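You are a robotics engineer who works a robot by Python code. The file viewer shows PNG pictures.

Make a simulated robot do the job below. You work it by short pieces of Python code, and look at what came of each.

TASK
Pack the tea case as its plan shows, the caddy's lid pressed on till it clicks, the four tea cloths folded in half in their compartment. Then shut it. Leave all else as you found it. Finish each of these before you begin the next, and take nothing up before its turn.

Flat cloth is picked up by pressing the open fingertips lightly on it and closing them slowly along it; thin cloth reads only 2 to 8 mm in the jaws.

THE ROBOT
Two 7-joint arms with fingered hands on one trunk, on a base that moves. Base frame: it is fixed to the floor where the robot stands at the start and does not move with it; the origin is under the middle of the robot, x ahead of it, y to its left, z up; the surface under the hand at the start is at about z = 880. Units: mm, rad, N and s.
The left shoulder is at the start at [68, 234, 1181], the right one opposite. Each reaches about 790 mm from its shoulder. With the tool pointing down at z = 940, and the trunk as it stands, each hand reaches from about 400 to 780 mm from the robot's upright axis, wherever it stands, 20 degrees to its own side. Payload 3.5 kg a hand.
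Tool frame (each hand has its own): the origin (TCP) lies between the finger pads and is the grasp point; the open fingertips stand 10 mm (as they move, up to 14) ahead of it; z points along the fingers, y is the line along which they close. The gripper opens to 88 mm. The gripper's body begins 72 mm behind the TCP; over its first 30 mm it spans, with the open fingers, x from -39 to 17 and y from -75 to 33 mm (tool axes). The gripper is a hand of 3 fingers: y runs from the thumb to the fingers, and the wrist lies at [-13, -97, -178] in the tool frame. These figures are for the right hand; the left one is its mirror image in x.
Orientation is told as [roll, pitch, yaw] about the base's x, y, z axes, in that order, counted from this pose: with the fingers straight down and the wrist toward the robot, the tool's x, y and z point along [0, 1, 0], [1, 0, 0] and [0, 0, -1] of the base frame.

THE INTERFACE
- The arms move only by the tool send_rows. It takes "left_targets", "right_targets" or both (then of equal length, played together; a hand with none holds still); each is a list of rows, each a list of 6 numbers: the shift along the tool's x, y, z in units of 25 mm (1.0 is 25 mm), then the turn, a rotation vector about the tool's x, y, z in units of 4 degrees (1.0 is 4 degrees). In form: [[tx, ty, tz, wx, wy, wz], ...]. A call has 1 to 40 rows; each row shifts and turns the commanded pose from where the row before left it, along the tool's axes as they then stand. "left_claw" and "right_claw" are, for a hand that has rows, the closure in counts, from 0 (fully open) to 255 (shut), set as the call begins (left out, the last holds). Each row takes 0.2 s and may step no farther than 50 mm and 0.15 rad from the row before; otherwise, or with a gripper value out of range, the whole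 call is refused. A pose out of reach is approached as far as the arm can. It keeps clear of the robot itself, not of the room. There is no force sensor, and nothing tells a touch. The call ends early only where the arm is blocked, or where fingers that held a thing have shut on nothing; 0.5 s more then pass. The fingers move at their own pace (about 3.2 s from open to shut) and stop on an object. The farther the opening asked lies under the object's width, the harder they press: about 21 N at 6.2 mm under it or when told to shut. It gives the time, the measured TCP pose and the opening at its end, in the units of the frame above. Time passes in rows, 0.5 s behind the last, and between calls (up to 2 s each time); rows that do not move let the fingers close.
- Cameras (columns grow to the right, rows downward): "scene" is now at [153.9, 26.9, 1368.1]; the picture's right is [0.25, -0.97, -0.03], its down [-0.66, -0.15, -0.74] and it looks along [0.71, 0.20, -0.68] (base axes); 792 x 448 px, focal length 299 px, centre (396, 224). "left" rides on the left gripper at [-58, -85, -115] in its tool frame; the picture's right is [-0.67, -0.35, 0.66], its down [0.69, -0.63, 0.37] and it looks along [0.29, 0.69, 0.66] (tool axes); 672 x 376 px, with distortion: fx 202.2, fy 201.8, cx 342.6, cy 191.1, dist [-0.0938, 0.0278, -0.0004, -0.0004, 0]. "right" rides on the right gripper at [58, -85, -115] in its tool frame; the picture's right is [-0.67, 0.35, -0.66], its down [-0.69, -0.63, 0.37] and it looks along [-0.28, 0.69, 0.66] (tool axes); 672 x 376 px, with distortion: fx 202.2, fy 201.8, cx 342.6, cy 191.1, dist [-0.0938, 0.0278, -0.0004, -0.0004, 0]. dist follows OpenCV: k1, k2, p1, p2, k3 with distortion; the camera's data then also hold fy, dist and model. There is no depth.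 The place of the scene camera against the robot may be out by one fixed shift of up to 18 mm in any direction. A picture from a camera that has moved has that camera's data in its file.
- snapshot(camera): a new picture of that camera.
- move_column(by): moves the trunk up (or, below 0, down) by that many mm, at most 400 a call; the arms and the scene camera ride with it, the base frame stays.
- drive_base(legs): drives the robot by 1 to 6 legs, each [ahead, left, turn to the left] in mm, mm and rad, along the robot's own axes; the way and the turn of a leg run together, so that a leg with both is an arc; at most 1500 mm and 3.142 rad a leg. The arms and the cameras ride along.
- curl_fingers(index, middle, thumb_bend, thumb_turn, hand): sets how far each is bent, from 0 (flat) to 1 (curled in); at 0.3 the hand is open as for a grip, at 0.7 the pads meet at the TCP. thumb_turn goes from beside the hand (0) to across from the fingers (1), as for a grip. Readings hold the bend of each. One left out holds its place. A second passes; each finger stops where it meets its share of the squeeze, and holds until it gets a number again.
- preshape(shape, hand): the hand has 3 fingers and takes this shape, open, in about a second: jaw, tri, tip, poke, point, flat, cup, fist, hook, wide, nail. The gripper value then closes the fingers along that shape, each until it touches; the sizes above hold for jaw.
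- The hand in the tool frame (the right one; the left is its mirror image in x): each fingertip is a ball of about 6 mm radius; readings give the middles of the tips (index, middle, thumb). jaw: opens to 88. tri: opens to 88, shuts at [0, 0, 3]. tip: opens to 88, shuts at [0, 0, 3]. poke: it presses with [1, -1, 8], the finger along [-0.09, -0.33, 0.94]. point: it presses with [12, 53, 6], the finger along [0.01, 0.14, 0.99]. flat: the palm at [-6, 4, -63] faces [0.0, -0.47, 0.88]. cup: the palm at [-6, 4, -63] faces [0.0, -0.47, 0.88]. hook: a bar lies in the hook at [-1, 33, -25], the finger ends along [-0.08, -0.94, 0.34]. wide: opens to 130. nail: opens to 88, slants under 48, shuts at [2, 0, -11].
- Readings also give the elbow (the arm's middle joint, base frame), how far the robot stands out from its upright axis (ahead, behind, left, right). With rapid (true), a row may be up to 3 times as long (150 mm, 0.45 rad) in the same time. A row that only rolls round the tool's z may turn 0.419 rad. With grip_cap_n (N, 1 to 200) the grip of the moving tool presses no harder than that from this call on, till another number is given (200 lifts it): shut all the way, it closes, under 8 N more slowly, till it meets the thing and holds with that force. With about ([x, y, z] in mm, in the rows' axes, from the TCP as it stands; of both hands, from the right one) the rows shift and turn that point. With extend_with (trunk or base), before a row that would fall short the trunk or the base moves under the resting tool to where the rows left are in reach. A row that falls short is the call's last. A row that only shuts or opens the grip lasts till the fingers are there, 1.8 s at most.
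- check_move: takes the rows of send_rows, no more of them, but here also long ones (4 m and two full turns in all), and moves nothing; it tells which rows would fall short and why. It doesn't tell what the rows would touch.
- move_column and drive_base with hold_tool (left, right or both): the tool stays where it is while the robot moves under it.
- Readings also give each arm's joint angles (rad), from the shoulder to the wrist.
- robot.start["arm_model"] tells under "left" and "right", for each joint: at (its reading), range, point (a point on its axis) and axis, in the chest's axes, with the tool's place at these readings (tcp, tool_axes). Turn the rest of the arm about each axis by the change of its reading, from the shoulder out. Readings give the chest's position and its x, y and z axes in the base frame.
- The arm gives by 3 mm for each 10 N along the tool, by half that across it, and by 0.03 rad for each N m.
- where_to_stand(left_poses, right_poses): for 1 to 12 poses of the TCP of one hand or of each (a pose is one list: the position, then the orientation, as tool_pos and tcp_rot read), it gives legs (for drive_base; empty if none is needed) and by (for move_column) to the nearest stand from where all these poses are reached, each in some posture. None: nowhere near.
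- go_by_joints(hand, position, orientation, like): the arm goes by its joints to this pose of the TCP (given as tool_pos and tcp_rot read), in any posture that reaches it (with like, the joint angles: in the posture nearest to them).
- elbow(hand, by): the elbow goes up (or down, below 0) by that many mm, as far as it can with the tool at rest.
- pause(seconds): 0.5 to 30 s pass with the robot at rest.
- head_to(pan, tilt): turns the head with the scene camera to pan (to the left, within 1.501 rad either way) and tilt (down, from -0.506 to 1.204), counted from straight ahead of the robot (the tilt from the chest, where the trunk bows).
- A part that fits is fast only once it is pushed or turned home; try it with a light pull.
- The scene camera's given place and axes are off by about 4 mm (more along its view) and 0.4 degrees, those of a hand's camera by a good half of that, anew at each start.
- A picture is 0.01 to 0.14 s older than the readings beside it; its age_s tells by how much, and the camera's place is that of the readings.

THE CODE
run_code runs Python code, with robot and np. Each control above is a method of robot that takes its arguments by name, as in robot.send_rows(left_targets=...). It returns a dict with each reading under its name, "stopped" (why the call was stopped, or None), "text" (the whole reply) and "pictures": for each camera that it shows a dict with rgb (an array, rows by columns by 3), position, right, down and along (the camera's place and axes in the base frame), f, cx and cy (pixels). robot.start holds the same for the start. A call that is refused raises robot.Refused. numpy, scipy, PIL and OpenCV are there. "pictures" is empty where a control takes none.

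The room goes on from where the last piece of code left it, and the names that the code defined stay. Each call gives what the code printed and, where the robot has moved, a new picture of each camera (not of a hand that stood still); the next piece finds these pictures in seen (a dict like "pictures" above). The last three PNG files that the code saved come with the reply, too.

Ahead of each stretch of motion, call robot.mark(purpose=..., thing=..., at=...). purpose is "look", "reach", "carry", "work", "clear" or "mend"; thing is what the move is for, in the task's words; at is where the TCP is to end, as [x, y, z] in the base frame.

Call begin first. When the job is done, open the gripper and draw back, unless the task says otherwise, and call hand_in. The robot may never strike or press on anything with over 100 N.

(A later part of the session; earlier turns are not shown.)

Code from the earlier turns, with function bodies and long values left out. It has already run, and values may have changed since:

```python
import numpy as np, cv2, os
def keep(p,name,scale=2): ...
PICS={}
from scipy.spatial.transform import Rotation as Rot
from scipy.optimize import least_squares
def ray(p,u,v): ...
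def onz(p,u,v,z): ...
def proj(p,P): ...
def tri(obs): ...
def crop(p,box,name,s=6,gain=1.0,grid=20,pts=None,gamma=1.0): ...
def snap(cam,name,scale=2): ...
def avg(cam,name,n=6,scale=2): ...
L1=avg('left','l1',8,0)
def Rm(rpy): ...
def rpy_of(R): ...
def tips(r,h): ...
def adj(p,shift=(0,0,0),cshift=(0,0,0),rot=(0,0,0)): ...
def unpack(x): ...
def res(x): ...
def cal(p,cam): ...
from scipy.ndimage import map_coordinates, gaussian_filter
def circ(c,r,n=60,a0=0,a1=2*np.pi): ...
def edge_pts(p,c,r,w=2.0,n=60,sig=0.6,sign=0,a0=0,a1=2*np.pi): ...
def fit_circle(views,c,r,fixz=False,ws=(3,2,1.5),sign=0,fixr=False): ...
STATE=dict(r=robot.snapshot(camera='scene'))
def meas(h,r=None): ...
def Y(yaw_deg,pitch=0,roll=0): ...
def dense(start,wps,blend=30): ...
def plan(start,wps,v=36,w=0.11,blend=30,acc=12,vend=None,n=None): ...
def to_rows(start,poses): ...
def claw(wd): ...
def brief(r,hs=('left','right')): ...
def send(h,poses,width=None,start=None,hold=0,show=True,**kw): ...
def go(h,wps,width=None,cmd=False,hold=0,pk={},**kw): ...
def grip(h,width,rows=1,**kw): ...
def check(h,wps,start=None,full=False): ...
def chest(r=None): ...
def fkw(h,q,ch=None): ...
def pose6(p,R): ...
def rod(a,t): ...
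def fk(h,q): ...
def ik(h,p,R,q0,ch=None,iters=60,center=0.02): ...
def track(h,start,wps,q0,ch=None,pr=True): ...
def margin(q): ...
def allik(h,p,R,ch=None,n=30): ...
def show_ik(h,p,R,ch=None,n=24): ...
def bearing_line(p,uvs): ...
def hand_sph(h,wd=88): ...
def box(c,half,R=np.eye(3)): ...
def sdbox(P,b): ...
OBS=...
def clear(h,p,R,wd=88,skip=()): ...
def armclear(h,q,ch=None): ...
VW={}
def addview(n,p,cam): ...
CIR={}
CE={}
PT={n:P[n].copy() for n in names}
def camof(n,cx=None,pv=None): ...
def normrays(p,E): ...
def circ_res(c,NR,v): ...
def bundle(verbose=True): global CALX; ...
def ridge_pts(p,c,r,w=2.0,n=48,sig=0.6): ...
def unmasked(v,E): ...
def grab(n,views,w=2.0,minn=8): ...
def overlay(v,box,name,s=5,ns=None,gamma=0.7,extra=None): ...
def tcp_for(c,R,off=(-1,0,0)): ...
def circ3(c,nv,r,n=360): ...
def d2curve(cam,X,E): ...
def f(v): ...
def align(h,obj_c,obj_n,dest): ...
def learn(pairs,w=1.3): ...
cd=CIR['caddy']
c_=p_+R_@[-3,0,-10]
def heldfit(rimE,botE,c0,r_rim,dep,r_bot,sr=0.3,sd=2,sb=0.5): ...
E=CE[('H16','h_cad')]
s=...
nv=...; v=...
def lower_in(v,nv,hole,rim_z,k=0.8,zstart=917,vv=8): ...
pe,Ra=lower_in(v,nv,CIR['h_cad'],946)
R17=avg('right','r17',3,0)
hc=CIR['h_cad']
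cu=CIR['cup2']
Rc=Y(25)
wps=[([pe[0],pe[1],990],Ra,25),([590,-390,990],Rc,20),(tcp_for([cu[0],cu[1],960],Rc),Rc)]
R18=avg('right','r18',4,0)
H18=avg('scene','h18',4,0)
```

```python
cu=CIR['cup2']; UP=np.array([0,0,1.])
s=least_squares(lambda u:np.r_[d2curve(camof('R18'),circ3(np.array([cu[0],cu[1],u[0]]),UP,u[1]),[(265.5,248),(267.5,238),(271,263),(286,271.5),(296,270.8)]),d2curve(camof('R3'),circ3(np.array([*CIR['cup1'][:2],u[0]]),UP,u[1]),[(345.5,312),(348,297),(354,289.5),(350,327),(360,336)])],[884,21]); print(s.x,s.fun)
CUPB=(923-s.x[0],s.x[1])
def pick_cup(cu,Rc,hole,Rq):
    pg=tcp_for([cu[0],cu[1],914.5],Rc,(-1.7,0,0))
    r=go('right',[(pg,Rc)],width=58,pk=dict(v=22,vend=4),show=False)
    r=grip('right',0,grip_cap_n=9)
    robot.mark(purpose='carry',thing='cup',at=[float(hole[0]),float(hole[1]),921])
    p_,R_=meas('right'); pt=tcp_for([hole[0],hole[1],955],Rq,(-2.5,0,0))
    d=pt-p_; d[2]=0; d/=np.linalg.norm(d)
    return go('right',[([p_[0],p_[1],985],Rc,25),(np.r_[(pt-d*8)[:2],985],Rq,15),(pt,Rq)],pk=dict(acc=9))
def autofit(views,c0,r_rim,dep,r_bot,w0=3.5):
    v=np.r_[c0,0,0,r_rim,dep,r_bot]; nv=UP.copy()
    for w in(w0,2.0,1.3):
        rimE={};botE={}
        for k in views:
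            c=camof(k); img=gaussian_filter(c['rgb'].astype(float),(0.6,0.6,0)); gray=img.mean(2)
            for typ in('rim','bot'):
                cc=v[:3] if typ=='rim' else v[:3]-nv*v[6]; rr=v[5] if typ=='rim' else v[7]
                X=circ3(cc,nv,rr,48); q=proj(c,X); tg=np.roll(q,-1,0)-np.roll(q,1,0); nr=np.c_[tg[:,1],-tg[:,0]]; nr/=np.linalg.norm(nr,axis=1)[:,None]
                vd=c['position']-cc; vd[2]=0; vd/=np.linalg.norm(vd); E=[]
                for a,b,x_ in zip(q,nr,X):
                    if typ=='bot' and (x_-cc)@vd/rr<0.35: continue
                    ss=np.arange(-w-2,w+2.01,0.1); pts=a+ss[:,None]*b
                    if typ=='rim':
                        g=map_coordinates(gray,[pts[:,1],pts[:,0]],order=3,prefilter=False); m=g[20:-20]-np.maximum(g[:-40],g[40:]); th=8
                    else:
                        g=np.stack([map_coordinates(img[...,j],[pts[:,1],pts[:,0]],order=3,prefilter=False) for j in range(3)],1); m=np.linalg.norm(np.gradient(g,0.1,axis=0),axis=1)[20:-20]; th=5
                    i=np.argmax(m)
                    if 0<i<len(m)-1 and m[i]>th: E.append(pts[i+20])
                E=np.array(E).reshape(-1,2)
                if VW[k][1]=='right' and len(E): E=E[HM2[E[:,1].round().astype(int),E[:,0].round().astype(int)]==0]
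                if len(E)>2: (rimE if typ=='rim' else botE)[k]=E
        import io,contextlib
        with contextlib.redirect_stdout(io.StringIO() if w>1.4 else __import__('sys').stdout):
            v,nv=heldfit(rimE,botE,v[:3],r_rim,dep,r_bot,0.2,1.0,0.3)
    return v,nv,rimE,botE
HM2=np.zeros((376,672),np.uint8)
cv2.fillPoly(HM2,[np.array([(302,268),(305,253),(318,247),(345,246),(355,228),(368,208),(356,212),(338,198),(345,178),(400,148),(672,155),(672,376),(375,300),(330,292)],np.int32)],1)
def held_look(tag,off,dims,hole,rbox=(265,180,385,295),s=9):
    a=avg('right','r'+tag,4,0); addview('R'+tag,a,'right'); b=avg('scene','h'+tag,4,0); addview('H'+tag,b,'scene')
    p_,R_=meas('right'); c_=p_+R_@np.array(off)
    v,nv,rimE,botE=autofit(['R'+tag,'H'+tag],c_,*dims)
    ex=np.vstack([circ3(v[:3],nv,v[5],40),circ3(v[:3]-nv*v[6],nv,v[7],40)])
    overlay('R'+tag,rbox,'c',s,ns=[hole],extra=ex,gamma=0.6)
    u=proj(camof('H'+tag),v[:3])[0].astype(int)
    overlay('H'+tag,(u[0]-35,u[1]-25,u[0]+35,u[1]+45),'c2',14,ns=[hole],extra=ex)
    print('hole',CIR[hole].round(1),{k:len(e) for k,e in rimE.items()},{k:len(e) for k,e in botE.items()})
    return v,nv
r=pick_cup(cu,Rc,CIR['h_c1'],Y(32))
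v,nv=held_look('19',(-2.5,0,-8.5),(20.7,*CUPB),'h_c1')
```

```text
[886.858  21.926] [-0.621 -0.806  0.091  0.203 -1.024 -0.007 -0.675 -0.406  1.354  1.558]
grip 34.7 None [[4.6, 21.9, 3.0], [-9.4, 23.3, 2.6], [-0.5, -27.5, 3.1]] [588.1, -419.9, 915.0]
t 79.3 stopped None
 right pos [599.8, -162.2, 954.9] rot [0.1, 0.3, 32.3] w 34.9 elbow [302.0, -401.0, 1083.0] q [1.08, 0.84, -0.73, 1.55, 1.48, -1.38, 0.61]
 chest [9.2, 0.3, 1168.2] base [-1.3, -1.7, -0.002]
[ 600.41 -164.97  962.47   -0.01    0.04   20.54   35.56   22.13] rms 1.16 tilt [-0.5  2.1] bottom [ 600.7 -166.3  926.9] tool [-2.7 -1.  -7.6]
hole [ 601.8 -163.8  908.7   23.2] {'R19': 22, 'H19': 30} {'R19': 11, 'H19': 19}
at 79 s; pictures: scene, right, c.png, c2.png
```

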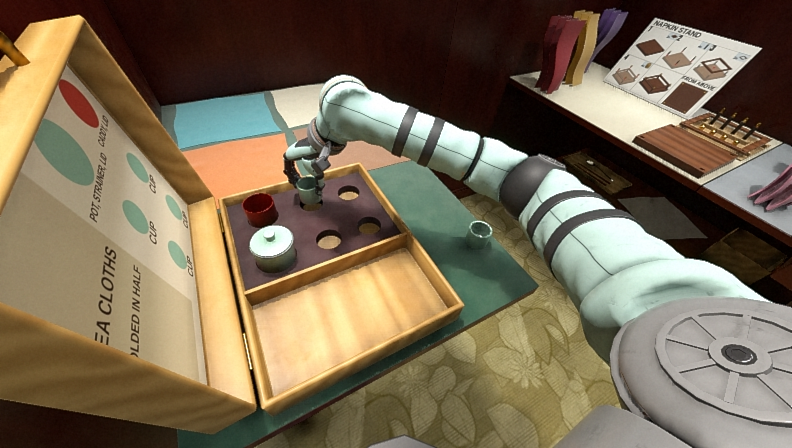

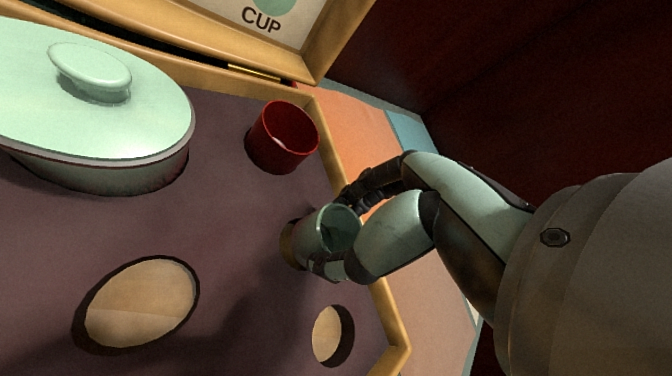

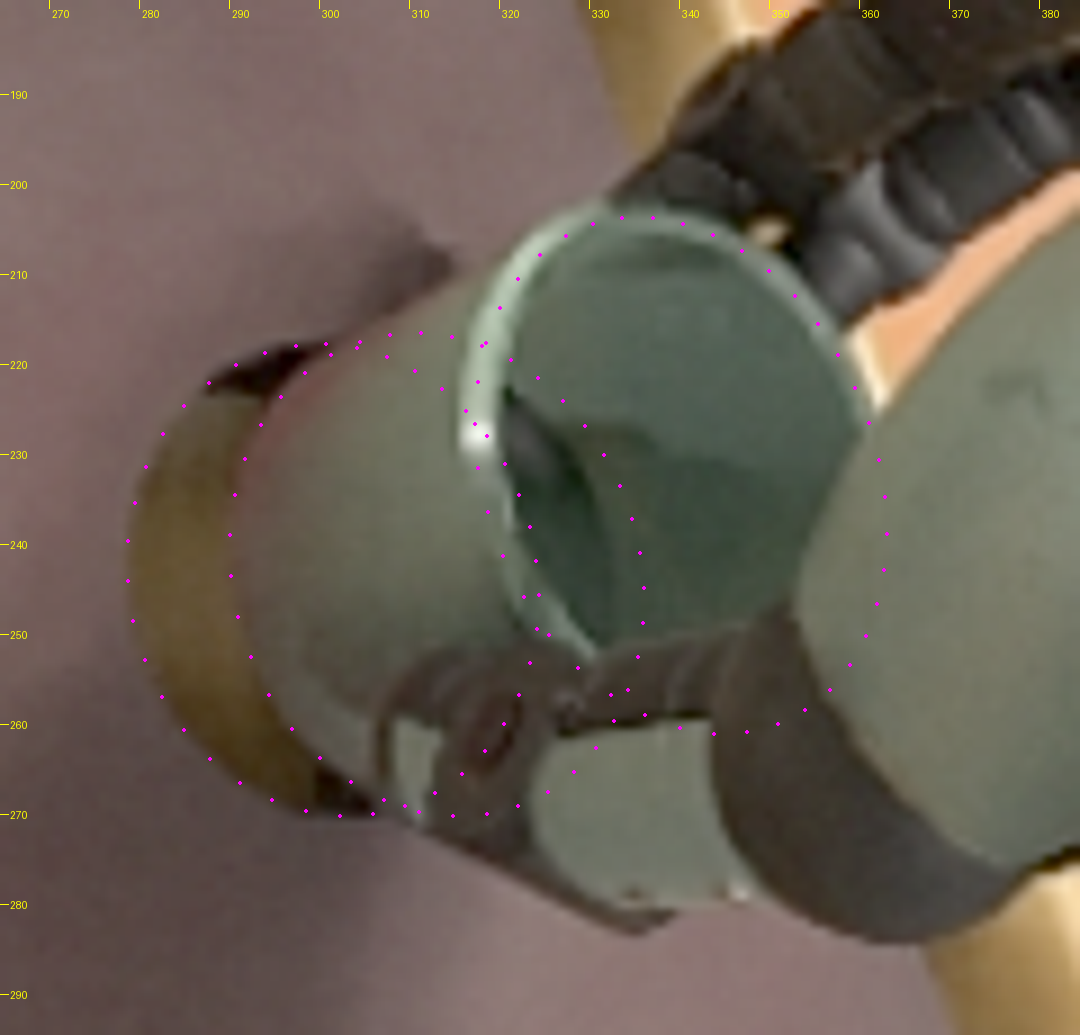

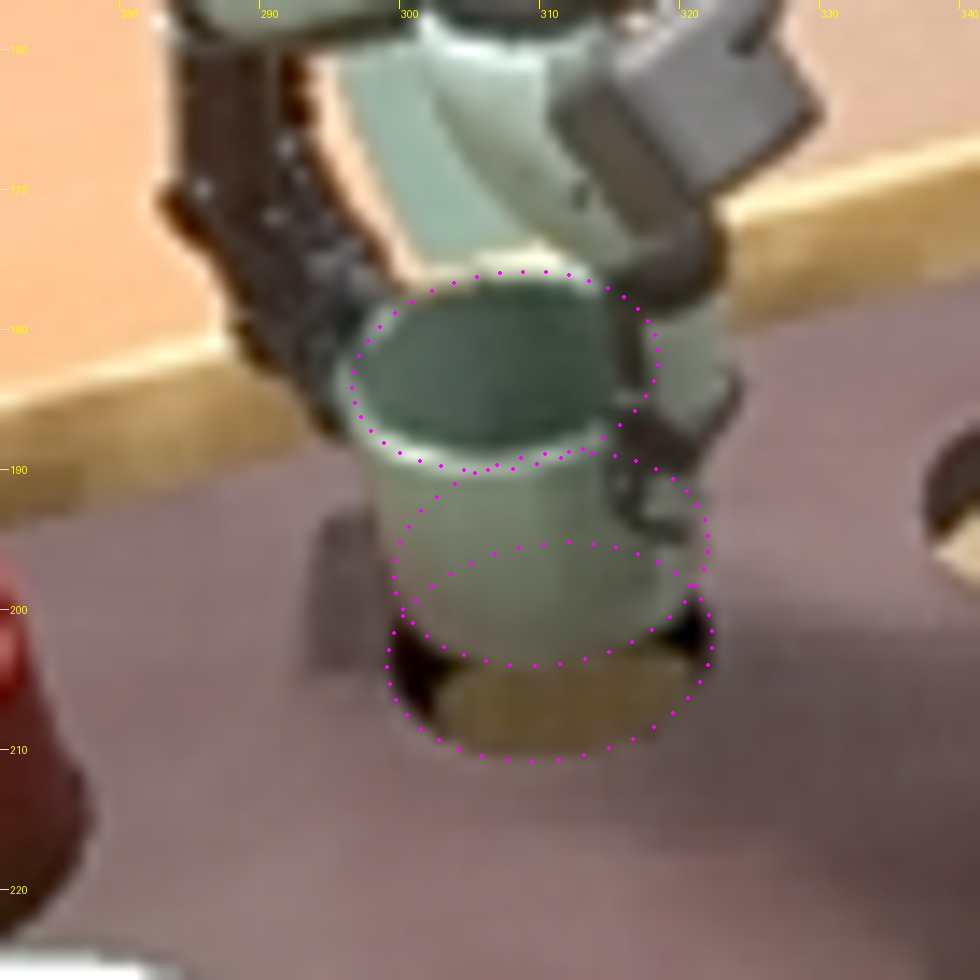

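```python
pe,Ra=lower_in(v,nv,CIR['h_c1'],930.3)
def after_look(tag,hole,z,rr):
    a=avg('right','r'+tag,3,0); addview('R'+tag,a,'right'); h=CIR[hole]
    overlay('R'+tag,(265,180,385,295),'c',7,ns=[hole],extra=circ([h[0],h[1],z],rr,40),gamma=0.6)
after_look('20','h_c1',930.3,20.7)
```

```text
t 80.8 stopped None
 right pos [601.2, -160.3, 922.8] rot [1.5, -0.3, 32.3] w 34.9 elbow [296.0, -398.0, 1064.0] q [1.02, 0.81, -0.73, 1.52, 1.44, -1.29, 0.55]
 chest [9.1, 0.3, 1168.2] base [-1.3, -1.7, -0.002]
target [ 601.1 -160.5  922.8] [[5.3, 21.4, 3.8], [-9.4, 23.3, 2.6], [0.2, -26.4, 2.0]]
at 81 s; pictures: scene, right, c.png
```

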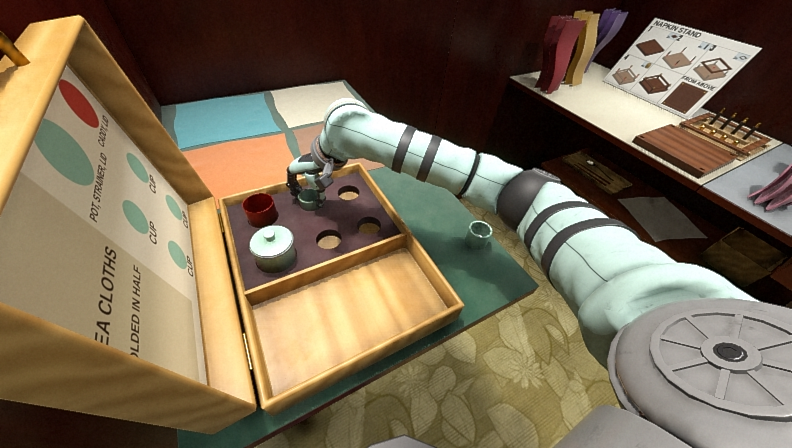

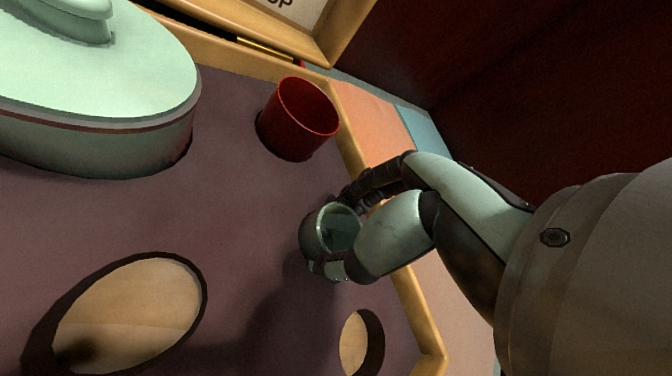

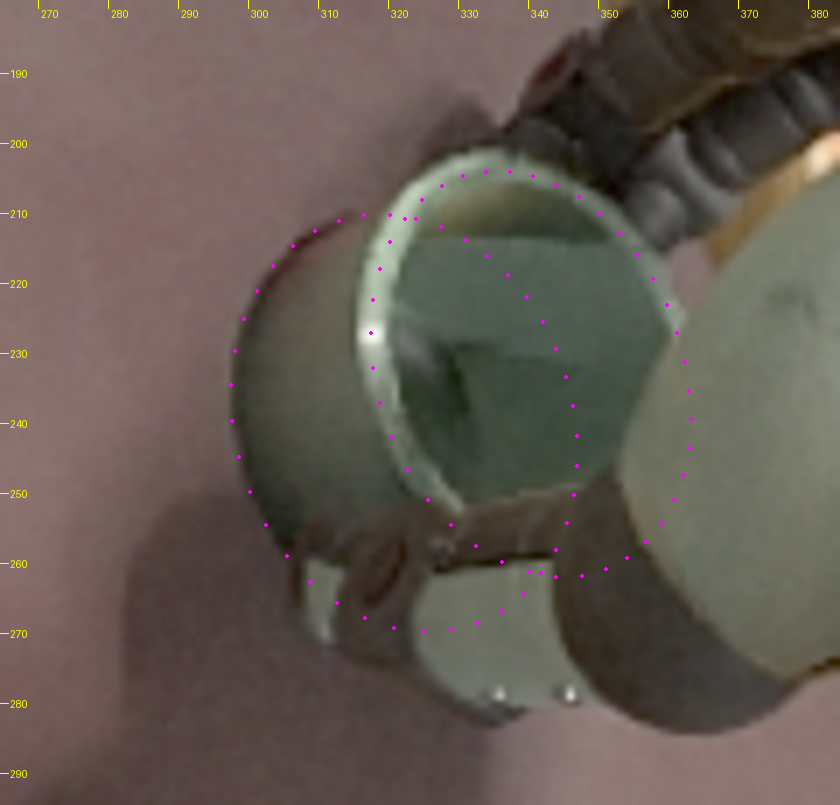

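```python
robot.mark(purpose='clear',thing='cup',at=[601,-160,970])
r=grip('right',55)
robot.mark(purpose='reach',thing='cup',at=[370,-418,915])
cu=CIR['cup1']; Rc=Y(48)
wps=[([pe[0],pe[1],975],Ra,25),([385,-402,980],Rc,20),(tcp_for([cu[0],cu[1],958],Rc,(-1.7,0,0)),Rc)]
check('right',wps+[(tcp_for([cu[0],cu[1],914],Rc),Rc)])
r=go('right',wps,width=60)
R21=avg('right','r21',3,0); addview('R21',R21,'right')
learn({'cup1':['R21']}); cu=CIR['cup1']
r=pick_cup(cu,Rc,CIR['h_c2'],Y(32))
v,nv=held_look('22',(-2.5,0,-8.5),(20.7,*CUPB),'h_c2')
```

```text
grip 55.2 None [[4.9, 32.9, 3.6], [-10.2, 32.6, 4.3], [0.0, -34.3, 3.0]] [601.2, -160.4, 922.7]
every row is in reach
right fingertips at the last pose, as now bent (base frame): [[388.0, -390.0, 909.0], [399.0, -400.0, 909.0], [347.0, -443.0, 910.0]]
t 85.6 stopped None
 right pos [368.7, -417.9, 956.2] rot [0.1, 0.1, 47.8] w 60.9 elbow [28.0, -542.0, 1144.0] q [-0.31, 1.46, 0.37, 1.96, 2.21, -1.21, -0.36]
 chest [7.2, -0.8, 1169.6] base [-1.3, -1.7, -0.002]
{'cup1': [371.1, -419.0, 923.3, 20.5]}
grip 35.0 None [[5.9, 22.4, 2.8], [-8.7, 20.8, 2.8], [0.5, -28.4, 3.4]] [370.3, -417.1, 915.3]
t 92.1 stopped None
 right pos [595.1, -242.1, 956.2] rot [-0.2, -0.3, 32.1] w 34.7 elbow [268.0, -445.0, 1096.0] q [1.0, 1.01, -0.68, 1.55, 1.6, -1.28, 0.42]
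 chest [8.7, -0.1, 1169.5] base [-1.3, -1.7, -0.002]
[ 594.03 -244.45  963.44    0.     -0.03   20.55   36.27   21.75] rms 1.05 tilt [ 0.2 -1.4] bottom [ 593.9 -243.5  927.2] tool [-1.5 -2.1 -7.2]
hole [ 597.2 -245.6  908.8   23.2] {'R22': 22, 'H22': 32} {'R22': 13, 'H22': 18}
at 92 s; pictures: scene, right, c.png, c2.png
```

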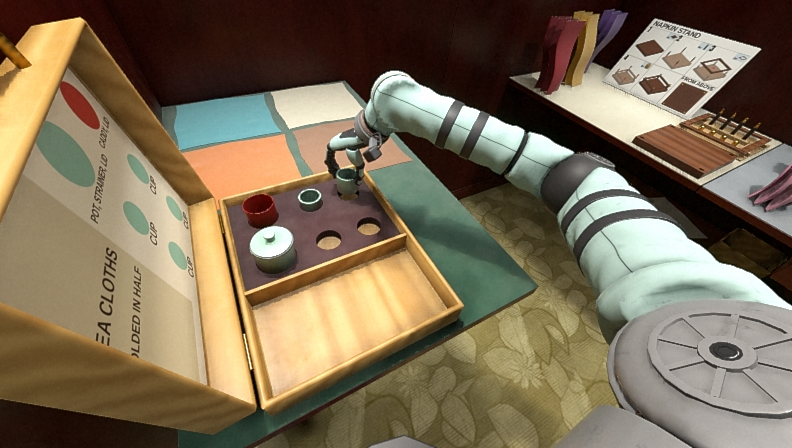

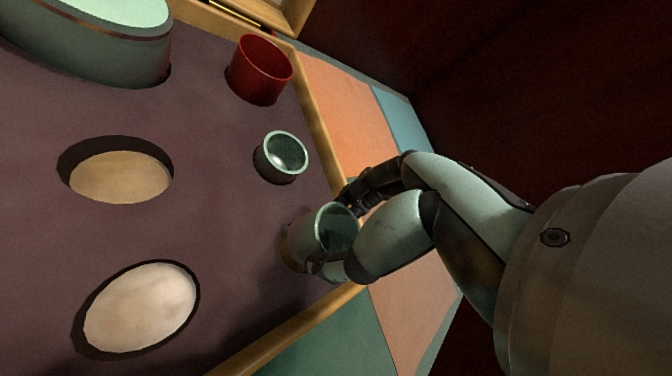

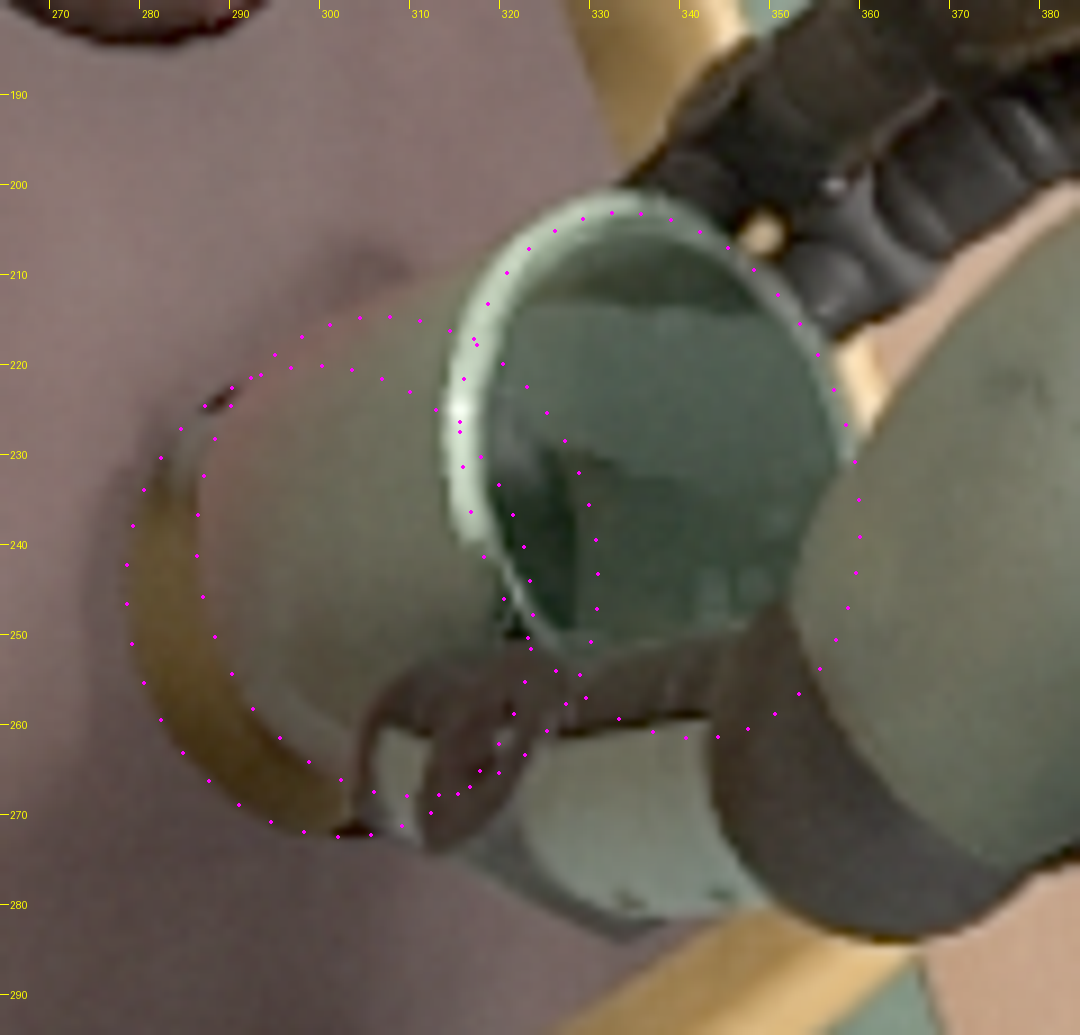

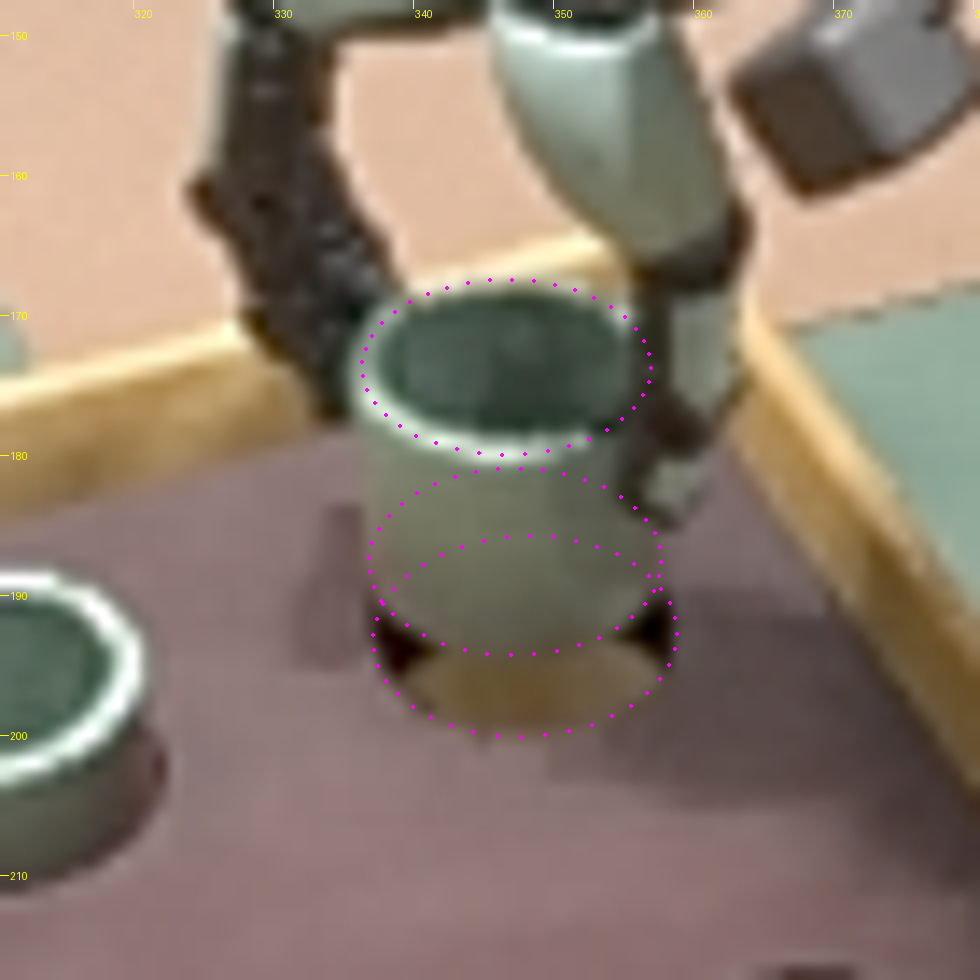

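```python
pe,Ra=lower_in(v,nv,CIR['h_c2'],930.3)
after_look('23','h_c2',930.3,20.7)
crop(PICS['r20'],(230,10,350,100),'c2',s=10,grid=10,gamma=0.7)
```

```text
t 93.6 stopped None
 right pos [598.3, -243.3, 923.4] rot [-0.9, 0.0, 32.2] w 34.6 elbow [267.0, -440.0, 1080.0] q [0.96, 0.97, -0.7, 1.52, 1.53, -1.23, 0.37]
 chest [8.5, -0.1, 1169.6] base [-1.3, -1.7, -0.002]
target [ 598.4 -243.6  923. ] [[5.7, 20.2, 2.9], [-8.9, 20.8, 2.5], [0.5, -28.4, 3.4]]
at 94 s; pictures: scene, right, c.png, c2.png
```

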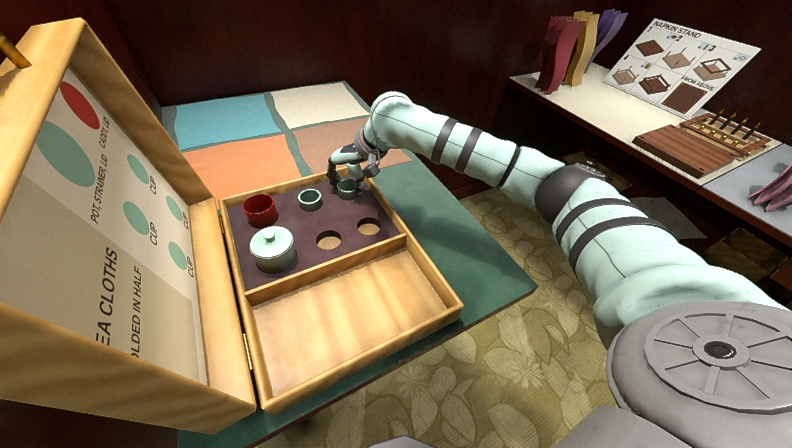

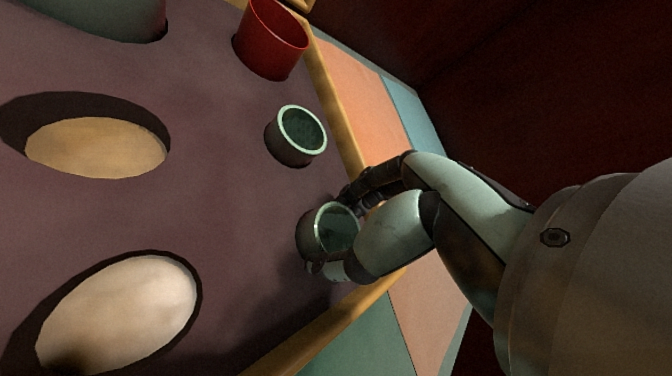

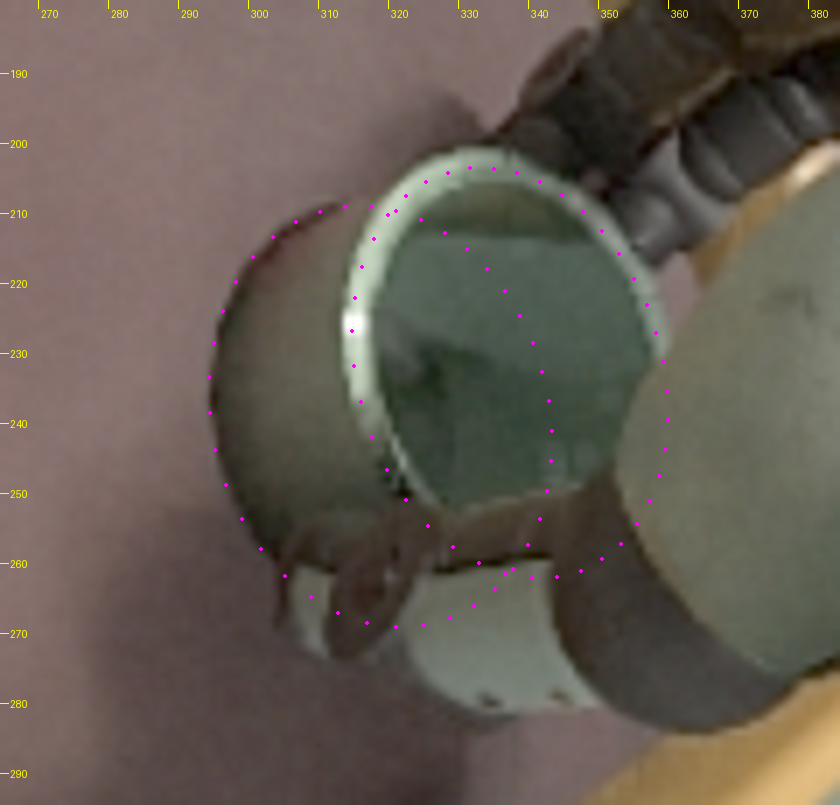

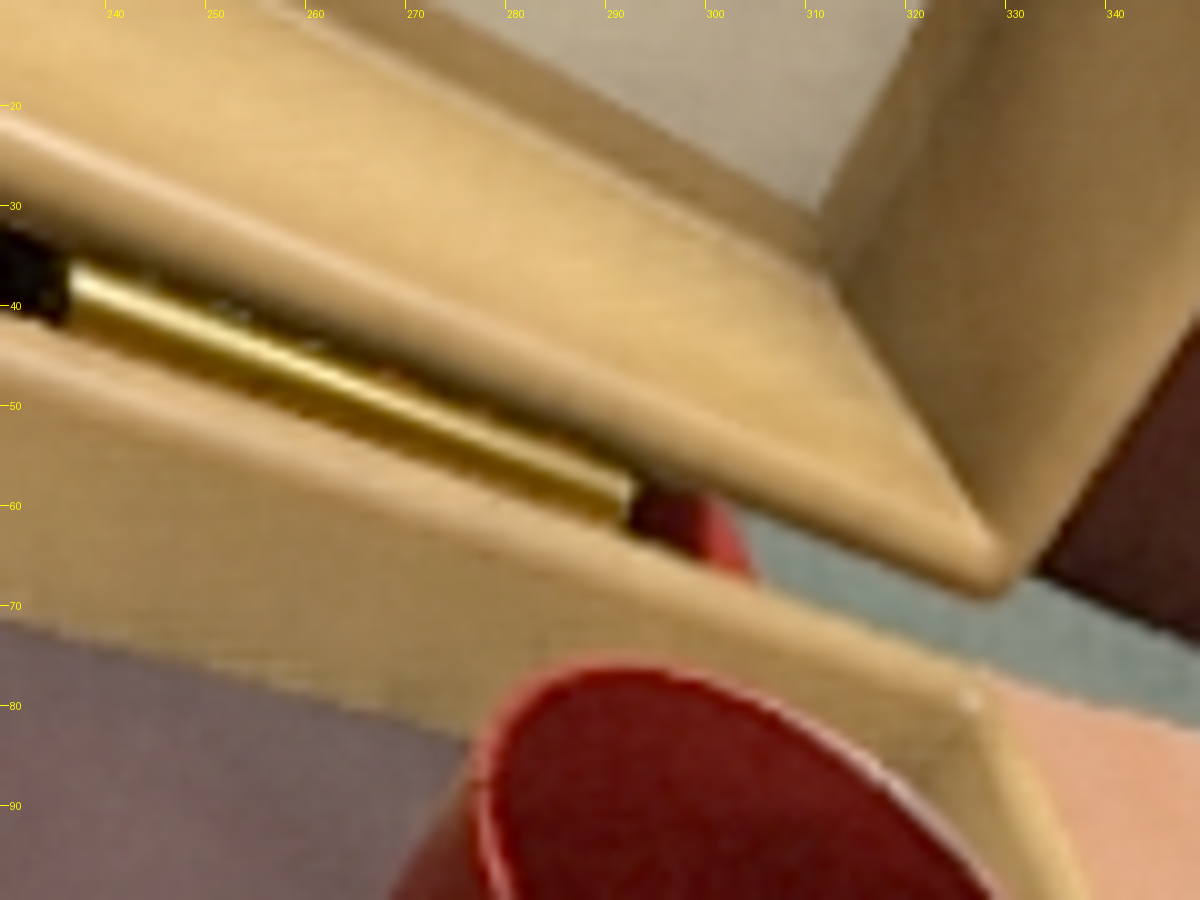

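```python
robot.mark(purpose='clear',thing='cup',at=[560,-230,1020])
r=grip('right',58)
r=go('right',[([pe[0],pe[1],985],Ra,30),([555,-230,1030],Y(35))])
for n in PT: print(n,PT[n].round(1))
for uv in [(303,63),(305.5,68),(300,59),(294,61)]: print(uv,[onz(camof('R20'),*uv,z).round() for z in(880,890,895)])
for uv in [(463,141),(455,142),(466,138),(450,130),(447,127)]: print(uv,[onz(L1,*uv,z).round() for z in(880,890,895)])
for uv in [(578,210),(519,174)]: print(uv,onz(L1,*uv,923).round())
```

```text
grip 59.9 None [[6.3, 34.1, 4.0], [-10.7, 34.8, 3.8], [1.0, -37.1, 3.4]] [598.3, -243.1, 923.4]
t 96.3 stopped None
 right pos [555.0, -229.7, 1029.9] rot [-0.7, 0.1, 34.8] w 60.3 elbow [260.0, -464.0, 1134.0] q [1.07, 1.14, -0.64, 1.75, 1.76, -1.44, 0.58]
 chest [9.0, -0.1, 1168.4] base [-1.3, -1.7, -0.002]
dl [442.9  -2.2 926.1]
dr [ 426.3 -281.8  929.1]
fl [671.8  -7.5 929.4]
fr [ 657.  -302.6  929.5]
h0 [376.7  11.7 934.6]
h1 [326.3  14.5 933. ]
hf [ 541.   68. 1228.]
hn [ 418.8   74.  1228.3]
knob [ 508.6 -357.4  897.3]
lbb [279.5  67.4 931.4]
lbf [279.6  19.  935.4]
lic [666.3  41.7 940. ]
ltb [ 284.4  104.  1222.8]
ltf [ 285.2   53.9 1225. ]
ltff [ 673.9   34.  1230.8]
nl [277.8  15.3 929.4]
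nr [ 260.8 -282.6  929.5]
pink [ 671.  -462.9  879.4]
tfr [1196.5 -511.2  879.4]
tnl [268.2 121.2 879. ]
tnr [ 236.6 -456.6  879.5]
(303, 63) [array([709.,  78., 880.]), array([696.,  63., 890.]), array([689.,  55., 895.])]
(305.5, 68) [array([709.,  69., 880.]), array([696.,  54., 890.]), array([689.,  47., 895.])]
(300, 59) [array([706.,  85., 880.]), array([693.,  69., 890.]), array([687.,  62., 895.])]
(294, 61) [array([692.,  76., 880.]), array([679.,  61., 890.]), array([673.,  53., 895.])]
(463, 141) [array([634.,  42., 880.]), array([628.,  46., 890.]), array([625.,  47., 895.])]
(455, 142) [array([648.,  54., 880.]), array([641.,  57., 890.]), array([637.,  59., 895.])]
(466, 138) [array([635.,  33., 880.]), array([628.,  36., 890.]), array([625.,  38., 895.])]
(450, 130) [array([684.,  36., 880.]), array([676.,  40., 890.]), array([673.,  41., 895.])]
(447, 127) [array([698.,  34., 880.]), array([690.,  37., 890.]), array([686.,  39., 895.])]
(578, 210) [392.  52. 923.]
(519, 174) [481.  53. 923.]
at 96 s; pictures: scene, right
```

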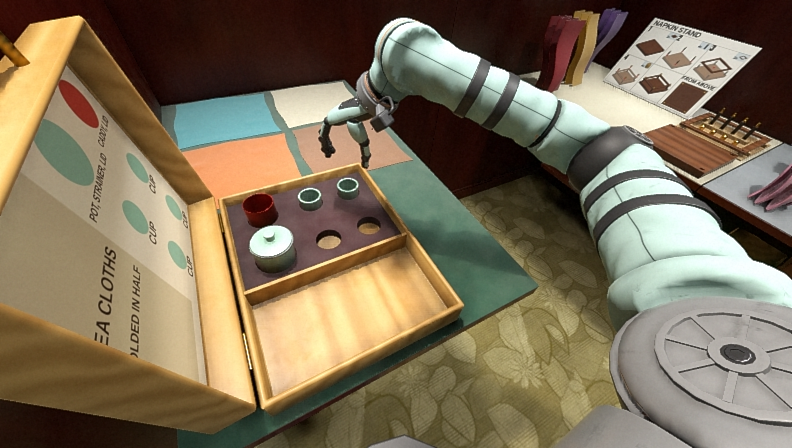

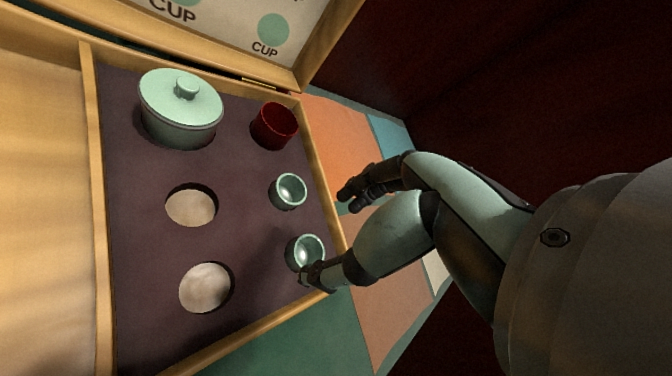

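```python
CY=np.radians(-3.2); RC=Rot.from_euler('z',CY).as_matrix(); RL=RC@Rot.from_euler('x',-np.radians(7.1)).as_matrix()
OBS.update(table=box(np.array([268,121,859.5])+RC@[480,-289,0],[480,289,20],RC),
 lid=box(np.array([279.5,18.5,936])+RL@[197,24.8,149],[197,24.8,149],RL),
 handle=box([480,71,1250],[68,8,24],RC),
 case=box(np.array([277.8,15.3,904.5])+RC@[197.5,-149,0],[197.5,149,25],RC))
lL=bearing_line(L1,[(408,62),(440,118),(480,193)]); lS=bearing_line(camof('S0'),[(407,45),(407,90),(407,108)]); lH=bearing_line(camof('H3'),[(775,5),(757,28),(738,48)])
for l in (lS,lH):
    t=np.linalg.solve(np.c_[lL[1],-l[1]],l[0]-lL[0]); print('wall corner',lL[0]+t[0]*lL[1])
print('lid back bottom edge from left cam',[onz(L1,*uv,930).round(1) for uv in [(470,143),(500,163),(540,190),(600,228),(655,260)]])
qL=np.array(STATE['r']['left_joint angles'])
for name,c in(('A',[392,52]),('B',[481,53])):
    best=[]
    for tl in(50,60,70,80):
        for yw in(-10,0,10,20,30):
            for z in(900,905,910):
                R=Y(yw,0,-tl); p=tcp_for([*c,z],R,(1.5,0,3)); cl=clear('left',p,R,56)
                best.append((min(cl.values()),tl,yw,z,cl))
    best.sort(key=lambda a:-a[0])
    for b in best[:8]: print(name,b)
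```

```text
wall corner [520.957 109.904]
wall corner [520.097 110.258]
lid back bottom edge from left cam [array([586.7,  54.3, 930. ]), array([514.1,  56.2, 930. ]), array([439.2,  58.4, 930. ]), array([363.4,  60.6, 930. ]), array([321.6,  63.6, 930. ])]
A (9.8, 80, 0, 905, {'table': 10.5, 'lid': 9.8, 'handle': 251.9, 'case': 35.3, 'wall': 80.8, 'back': 780.4})
A (8.5, 80, 10, 905, {'table': 11.2, 'lid': 8.5, 'handle': 255.1, 'case': 29.5, 'wall': 85.7, 'back': 783.3})
A (8.0, 80, -10, 905, {'table': 8.0, 'lid': 8.0, 'handle': 248.9, 'case': 31.6, 'wall': 74.8, 'back': 776.2})
A (7.2, 70, -10, 900, {'table': 7.2, 'lid': 8.7, 'handle': 233.7, 'case': 30.5, 'wall': 74.9, 'back': 776.2})
A (7.2, 70, 0, 900, {'table': 7.2, 'lid': 11.2, 'handle': 236.8, 'case': 35.0, 'wall': 80.8, 'back': 780.3})
A (7.2, 70, 10, 900, {'table': 7.2, 'lid': 8.3, 'handle': 239.9, 'case': 29.2, 'wall': 85.7, 'back': 783.0})
A (6.8, 60, 0, 900, {'table': 7.7, 'lid': 6.8, 'handle': 220.0, 'case': 34.7, 'wall': 81.0, 'back': 780.2})
A (6.8, 80, 0, 900, {'table': 6.8, 'lid': 14.6, 'handle': 256.3, 'case': 35.3, 'wall': 80.8, 'back': 780.4})
B (6.9, 70, 20, 900, {'table': 7.2, 'lid': 7.9, 'handle': 211.0, 'case': 29.5, 'wall': 6.9, 'back': 696.7})
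B (6.9, 80, 20, 905, {'table': 11.8, 'lid': 8.5, 'handle': 226.4, 'case': 29.8, 'wall': 6.9, 'back': 697.1})
B (6.8, 80, 20, 900, {'table': 6.8, 'lid': 13.0, 'handle': 231.3, 'case': 29.8, 'wall': 6.9, 'back': 697.1})
B (6.1, 80, 30, 905, {'table': 10.2, 'lid': 6.1, 'handle': 226.1, 'case': 24.5, 'wall': 11.6, 'back': 699.7})
B (6.0, 80, 30, 900, {'table': 6.0, 'lid': 8.9, 'handle': 230.9, 'case': 24.5, 'wall': 11.6, 'back': 699.7})
B (3.6, 70, 20, 905, {'table': 12.2, 'lid': 3.6, 'handle': 206.1, 'case': 29.5, 'wall': 6.9, 'back': 696.7})
B (3.5, 80, 20, 910, {'table': 16.8, 'lid': 3.5, 'handle': 221.6, 'case': 29.8, 'wall': 6.9, 'back': 697.1})
B (2.0, 60, 10, 900, {'table': 7.7, 'lid': 6.7, 'handle': 194.2, 'case': 34.8, 'wall': 2.0, 'back': 693.7})
at 96 s; pictures: none, as the robot has not moved
```

```python
OBS['wall']=box(np.array([518,109,1000])+RC@[1000,1000,0],[1000,1000,1000],RC)
RA=Y(0,0,-78); RB=Y(20,0,-78)
pA=tcp_for([392,52,904],RA,(1.5,0,3)); pB=tcp_for([481,53,904],RB,(1.5,0,3))
def pathclear(h,start,wps,wd,skip=()):
    m={}
    for p,R in plan(start,wps,v=10,w=0.05):
        for k,x_ in clear(h,p,R,wd,skip).items(): m[k]=min(m.get(k,1e9),x_)
    return m
wA=[([400,215,1080],Y(0,0,-40)),(pA-RA[:,2]*90,RA),(pA,RA),(pA+[0,60,4],RA),([400,160,1100],RA),([410,150,1320],RA),([420,60,1340],RA)]
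o=track('left',meas('left'),wA,qL); print([armclear('left',a[2]) for a in o][:4]); check('left',wA); print(pathclear('left',meas('left'),wA,60))
wB=[([400,215,1080],Y(10,0,-40)),(pB-RB[:,2]*90,RB),(pB,RB),(pB-RB[:,2]*60,RB),([400,160,1100],RA),([410,150,1320],RA)]
o=track('left',meas('left'),wB,qL); print([armclear('left',a[2]) for a in o][:4]); check('left',wB); print(pathclear('left',meas('left'),wB,60))
```

```text
[ 400  215 1080] err 0.0 margin 0.11 [ 0.7   1.92 -0.57  2.4   1.75 -0.5   1.32] elbow [  90.  522. 1269.]
[392. 143. 925.] err 0.0 margin 0.10 [ 0.26  1.23 -0.77  2.13  0.73  0.16  1.56] elbow [ 109.  513. 1050.]
[392.  55. 906.] err 0.0 margin 0.38 [ 0.22  0.83 -0.7   2.11  0.72 -0.2   1.5 ] elbow [107. 447. 952.]
[392. 115. 910.] err 0.0 margin 0.40 [ 0.25  1.1  -0.76  2.11  0.77  0.06  1.48] elbow [ 110.  495. 1015.]
[ 400  160 1100] err 0.0 margin 0.13 [ 0.36  1.66 -0.44  2.38  1.11  0.06  1.79] elbow [ 106.  536. 1188.]
[ 410  150 1320] err 109.4 margin 0.00 [ 2.97  1.75 -2.57  2.19 -0.12  0.28  3.  ] elbow [ 102.  497. 1331.]
[ 420   60 1340] err 37.1 margin 0.00 [ 2.89  1.48 -2.35  2.22  0.83  0.    2.89] elbow [ 132.  449. 1393.]
[{'table': 353, 'lid': 194, 'handle': 237, 'case': 386, 'wall': 185, 'back': 885}, {'table': 169, 'lid': 206, 'handle': 340, 'case': 263, 'wall': 192, 'back': 892}, {'table': 81, 'lid': 121, 'handle': 309, 'case': 175, 'wall': 187, 'back': 887}, {'table': 138, 'lid': 180, 'handle': 335, 'case': 234, 'wall': 191, 'back': 890}]
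every row is in reach
left fingertips at the last pose, as now bent (base frame): [[467.0, 57.0, 1346.0], [468.0, 59.0, 1332.0], [368.0, 59.0, 1341.0]]
{'table': 12.2, 'lid': 12.3, 'handle': 44.4, 'case': 52.3, 'wall': 51.8, 'back': 751.1}
[ 400  215 1080] err 0.0 margin 0.02 [ 0.76  1.94 -0.61  2.5   1.36 -0.6   1.88] elbow [  88.  521. 1273.]
[450. 138. 925.] err 0.0 margin 0.01 [ 0.13  0.87 -0.51  2.14 -0.   -0.35  2.37] elbow [ 82. 460. 960.]
[480.  55. 906.] err 0.0 margin 0.41 [ 0.27  0.59 -0.62  2.    0.   -0.47  2.25] elbow [123. 388. 911.]
[460. 111. 919.] err 0.0 margin 0.41 [ 0.17  0.75 -0.53  2.1   0.09 -0.4   2.23] elbow [ 93. 433. 936.]
[ 400  160 1100] err 0.0 margin 0.13 [ 0.32  1.64 -0.38  2.38  0.64  0.03  2.26] elbow [ 105.  537. 1180.]
[ 410  150 1320] err 111.2 margin 0.00 [ 2.97  1.75 -2.57  2.19 -0.13  0.28  3.  ] elbow [ 102.  498. 1330.]
[{'table': 343, 'lid': 175, 'handle': 229, 'case': 371, 'wall': 204, 'back': 904}, {'table': 125, 'lid': 158, 'handle': 311, 'case': 215, 'wall': 186, 'back': 886}, {'table': 45, 'lid': 80, 'handle': 283, 'case': 134, 'wall': 151, 'back': 852}, {'table': 98, 'lid': 132, 'handle': 299, 'case': 188, 'wall': 175, 'back': 875}]
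left hand would fall short: row 6 (row 6: joint 7 at its end (1 is at the shoulder); short by 113.0 mm and 0.0 rad; another posture of the arm reaches the last pose; with extend_with the robot looks for a place from which the rows are in reach)
left fingertips at the last pose, as now bent (base frame): [[457.0, 147.0, 1326.0], [458.0, 149.0, 1312.0], [358.0, 149.0, 1321.0]]
{'table': 14.0, 'lid': 10.4, 'handle': 60.8, 'case': 42.4, 'wall': 8.2, 'back': 700.8}
at 96 s; pictures: scene
```

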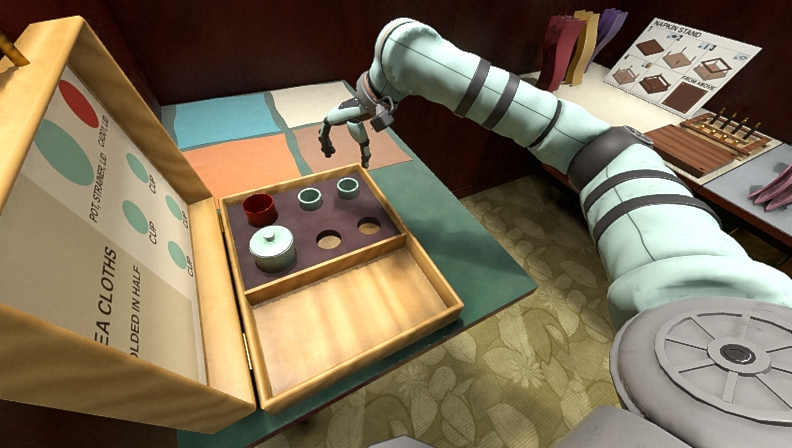

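```python
robot.mark(purpose='look',thing='floor behind the robot',at=[555,-230,1030])
r=robot.head_to(pan=1.5,tilt=1.15); STATE['r']=r
HB=snap('scene','hb',0); addview('HB',HB,'scene'); cb=camof('HB')
g=[[x_,y_,0] for x_ in range(-800,1,100) for y_ in(-200,0,200,400)]
crop(HB,(0,0,792,448),'c',s=2,grid=50,gamma=0.6,pts=proj(cb,np.array(g,float)))
c,C=chest(); ch2=(c+[-175,-50,0],C)
RH=Y(-5,0,-78); pH=np.array([285,-165,990.])
def leftrun(pg,Rg,q,st):
    w=[(pg-Rg[:,2]*90,Rg),(pg,Rg),(pg-Rg[:,2]*70*np.array([1,1,0.3]),Rg),([205,125,960],Y(-10,0,-78)),([205,-60,990],Y(-12,0,-78)),(pH,RH)]
    o=track('left',st,w,q,ch2); print([min(armclear('left',a[2],ch2).values()) for a in o]); print(pathclear('left',st,w,45)); return o
st=meas('left'); st=(st[0]+[-175,-50,0],st[1]); print('ride-along clearance',clear('left',*st))
```

```text
ride-along clearance {'table': 325.9, 'lid': 73.0, 'handle': 142.4, 'case': 317.9, 'wall': 211.2, 'back': 911.7}
at 99 s; pictures: scene, c.png
```

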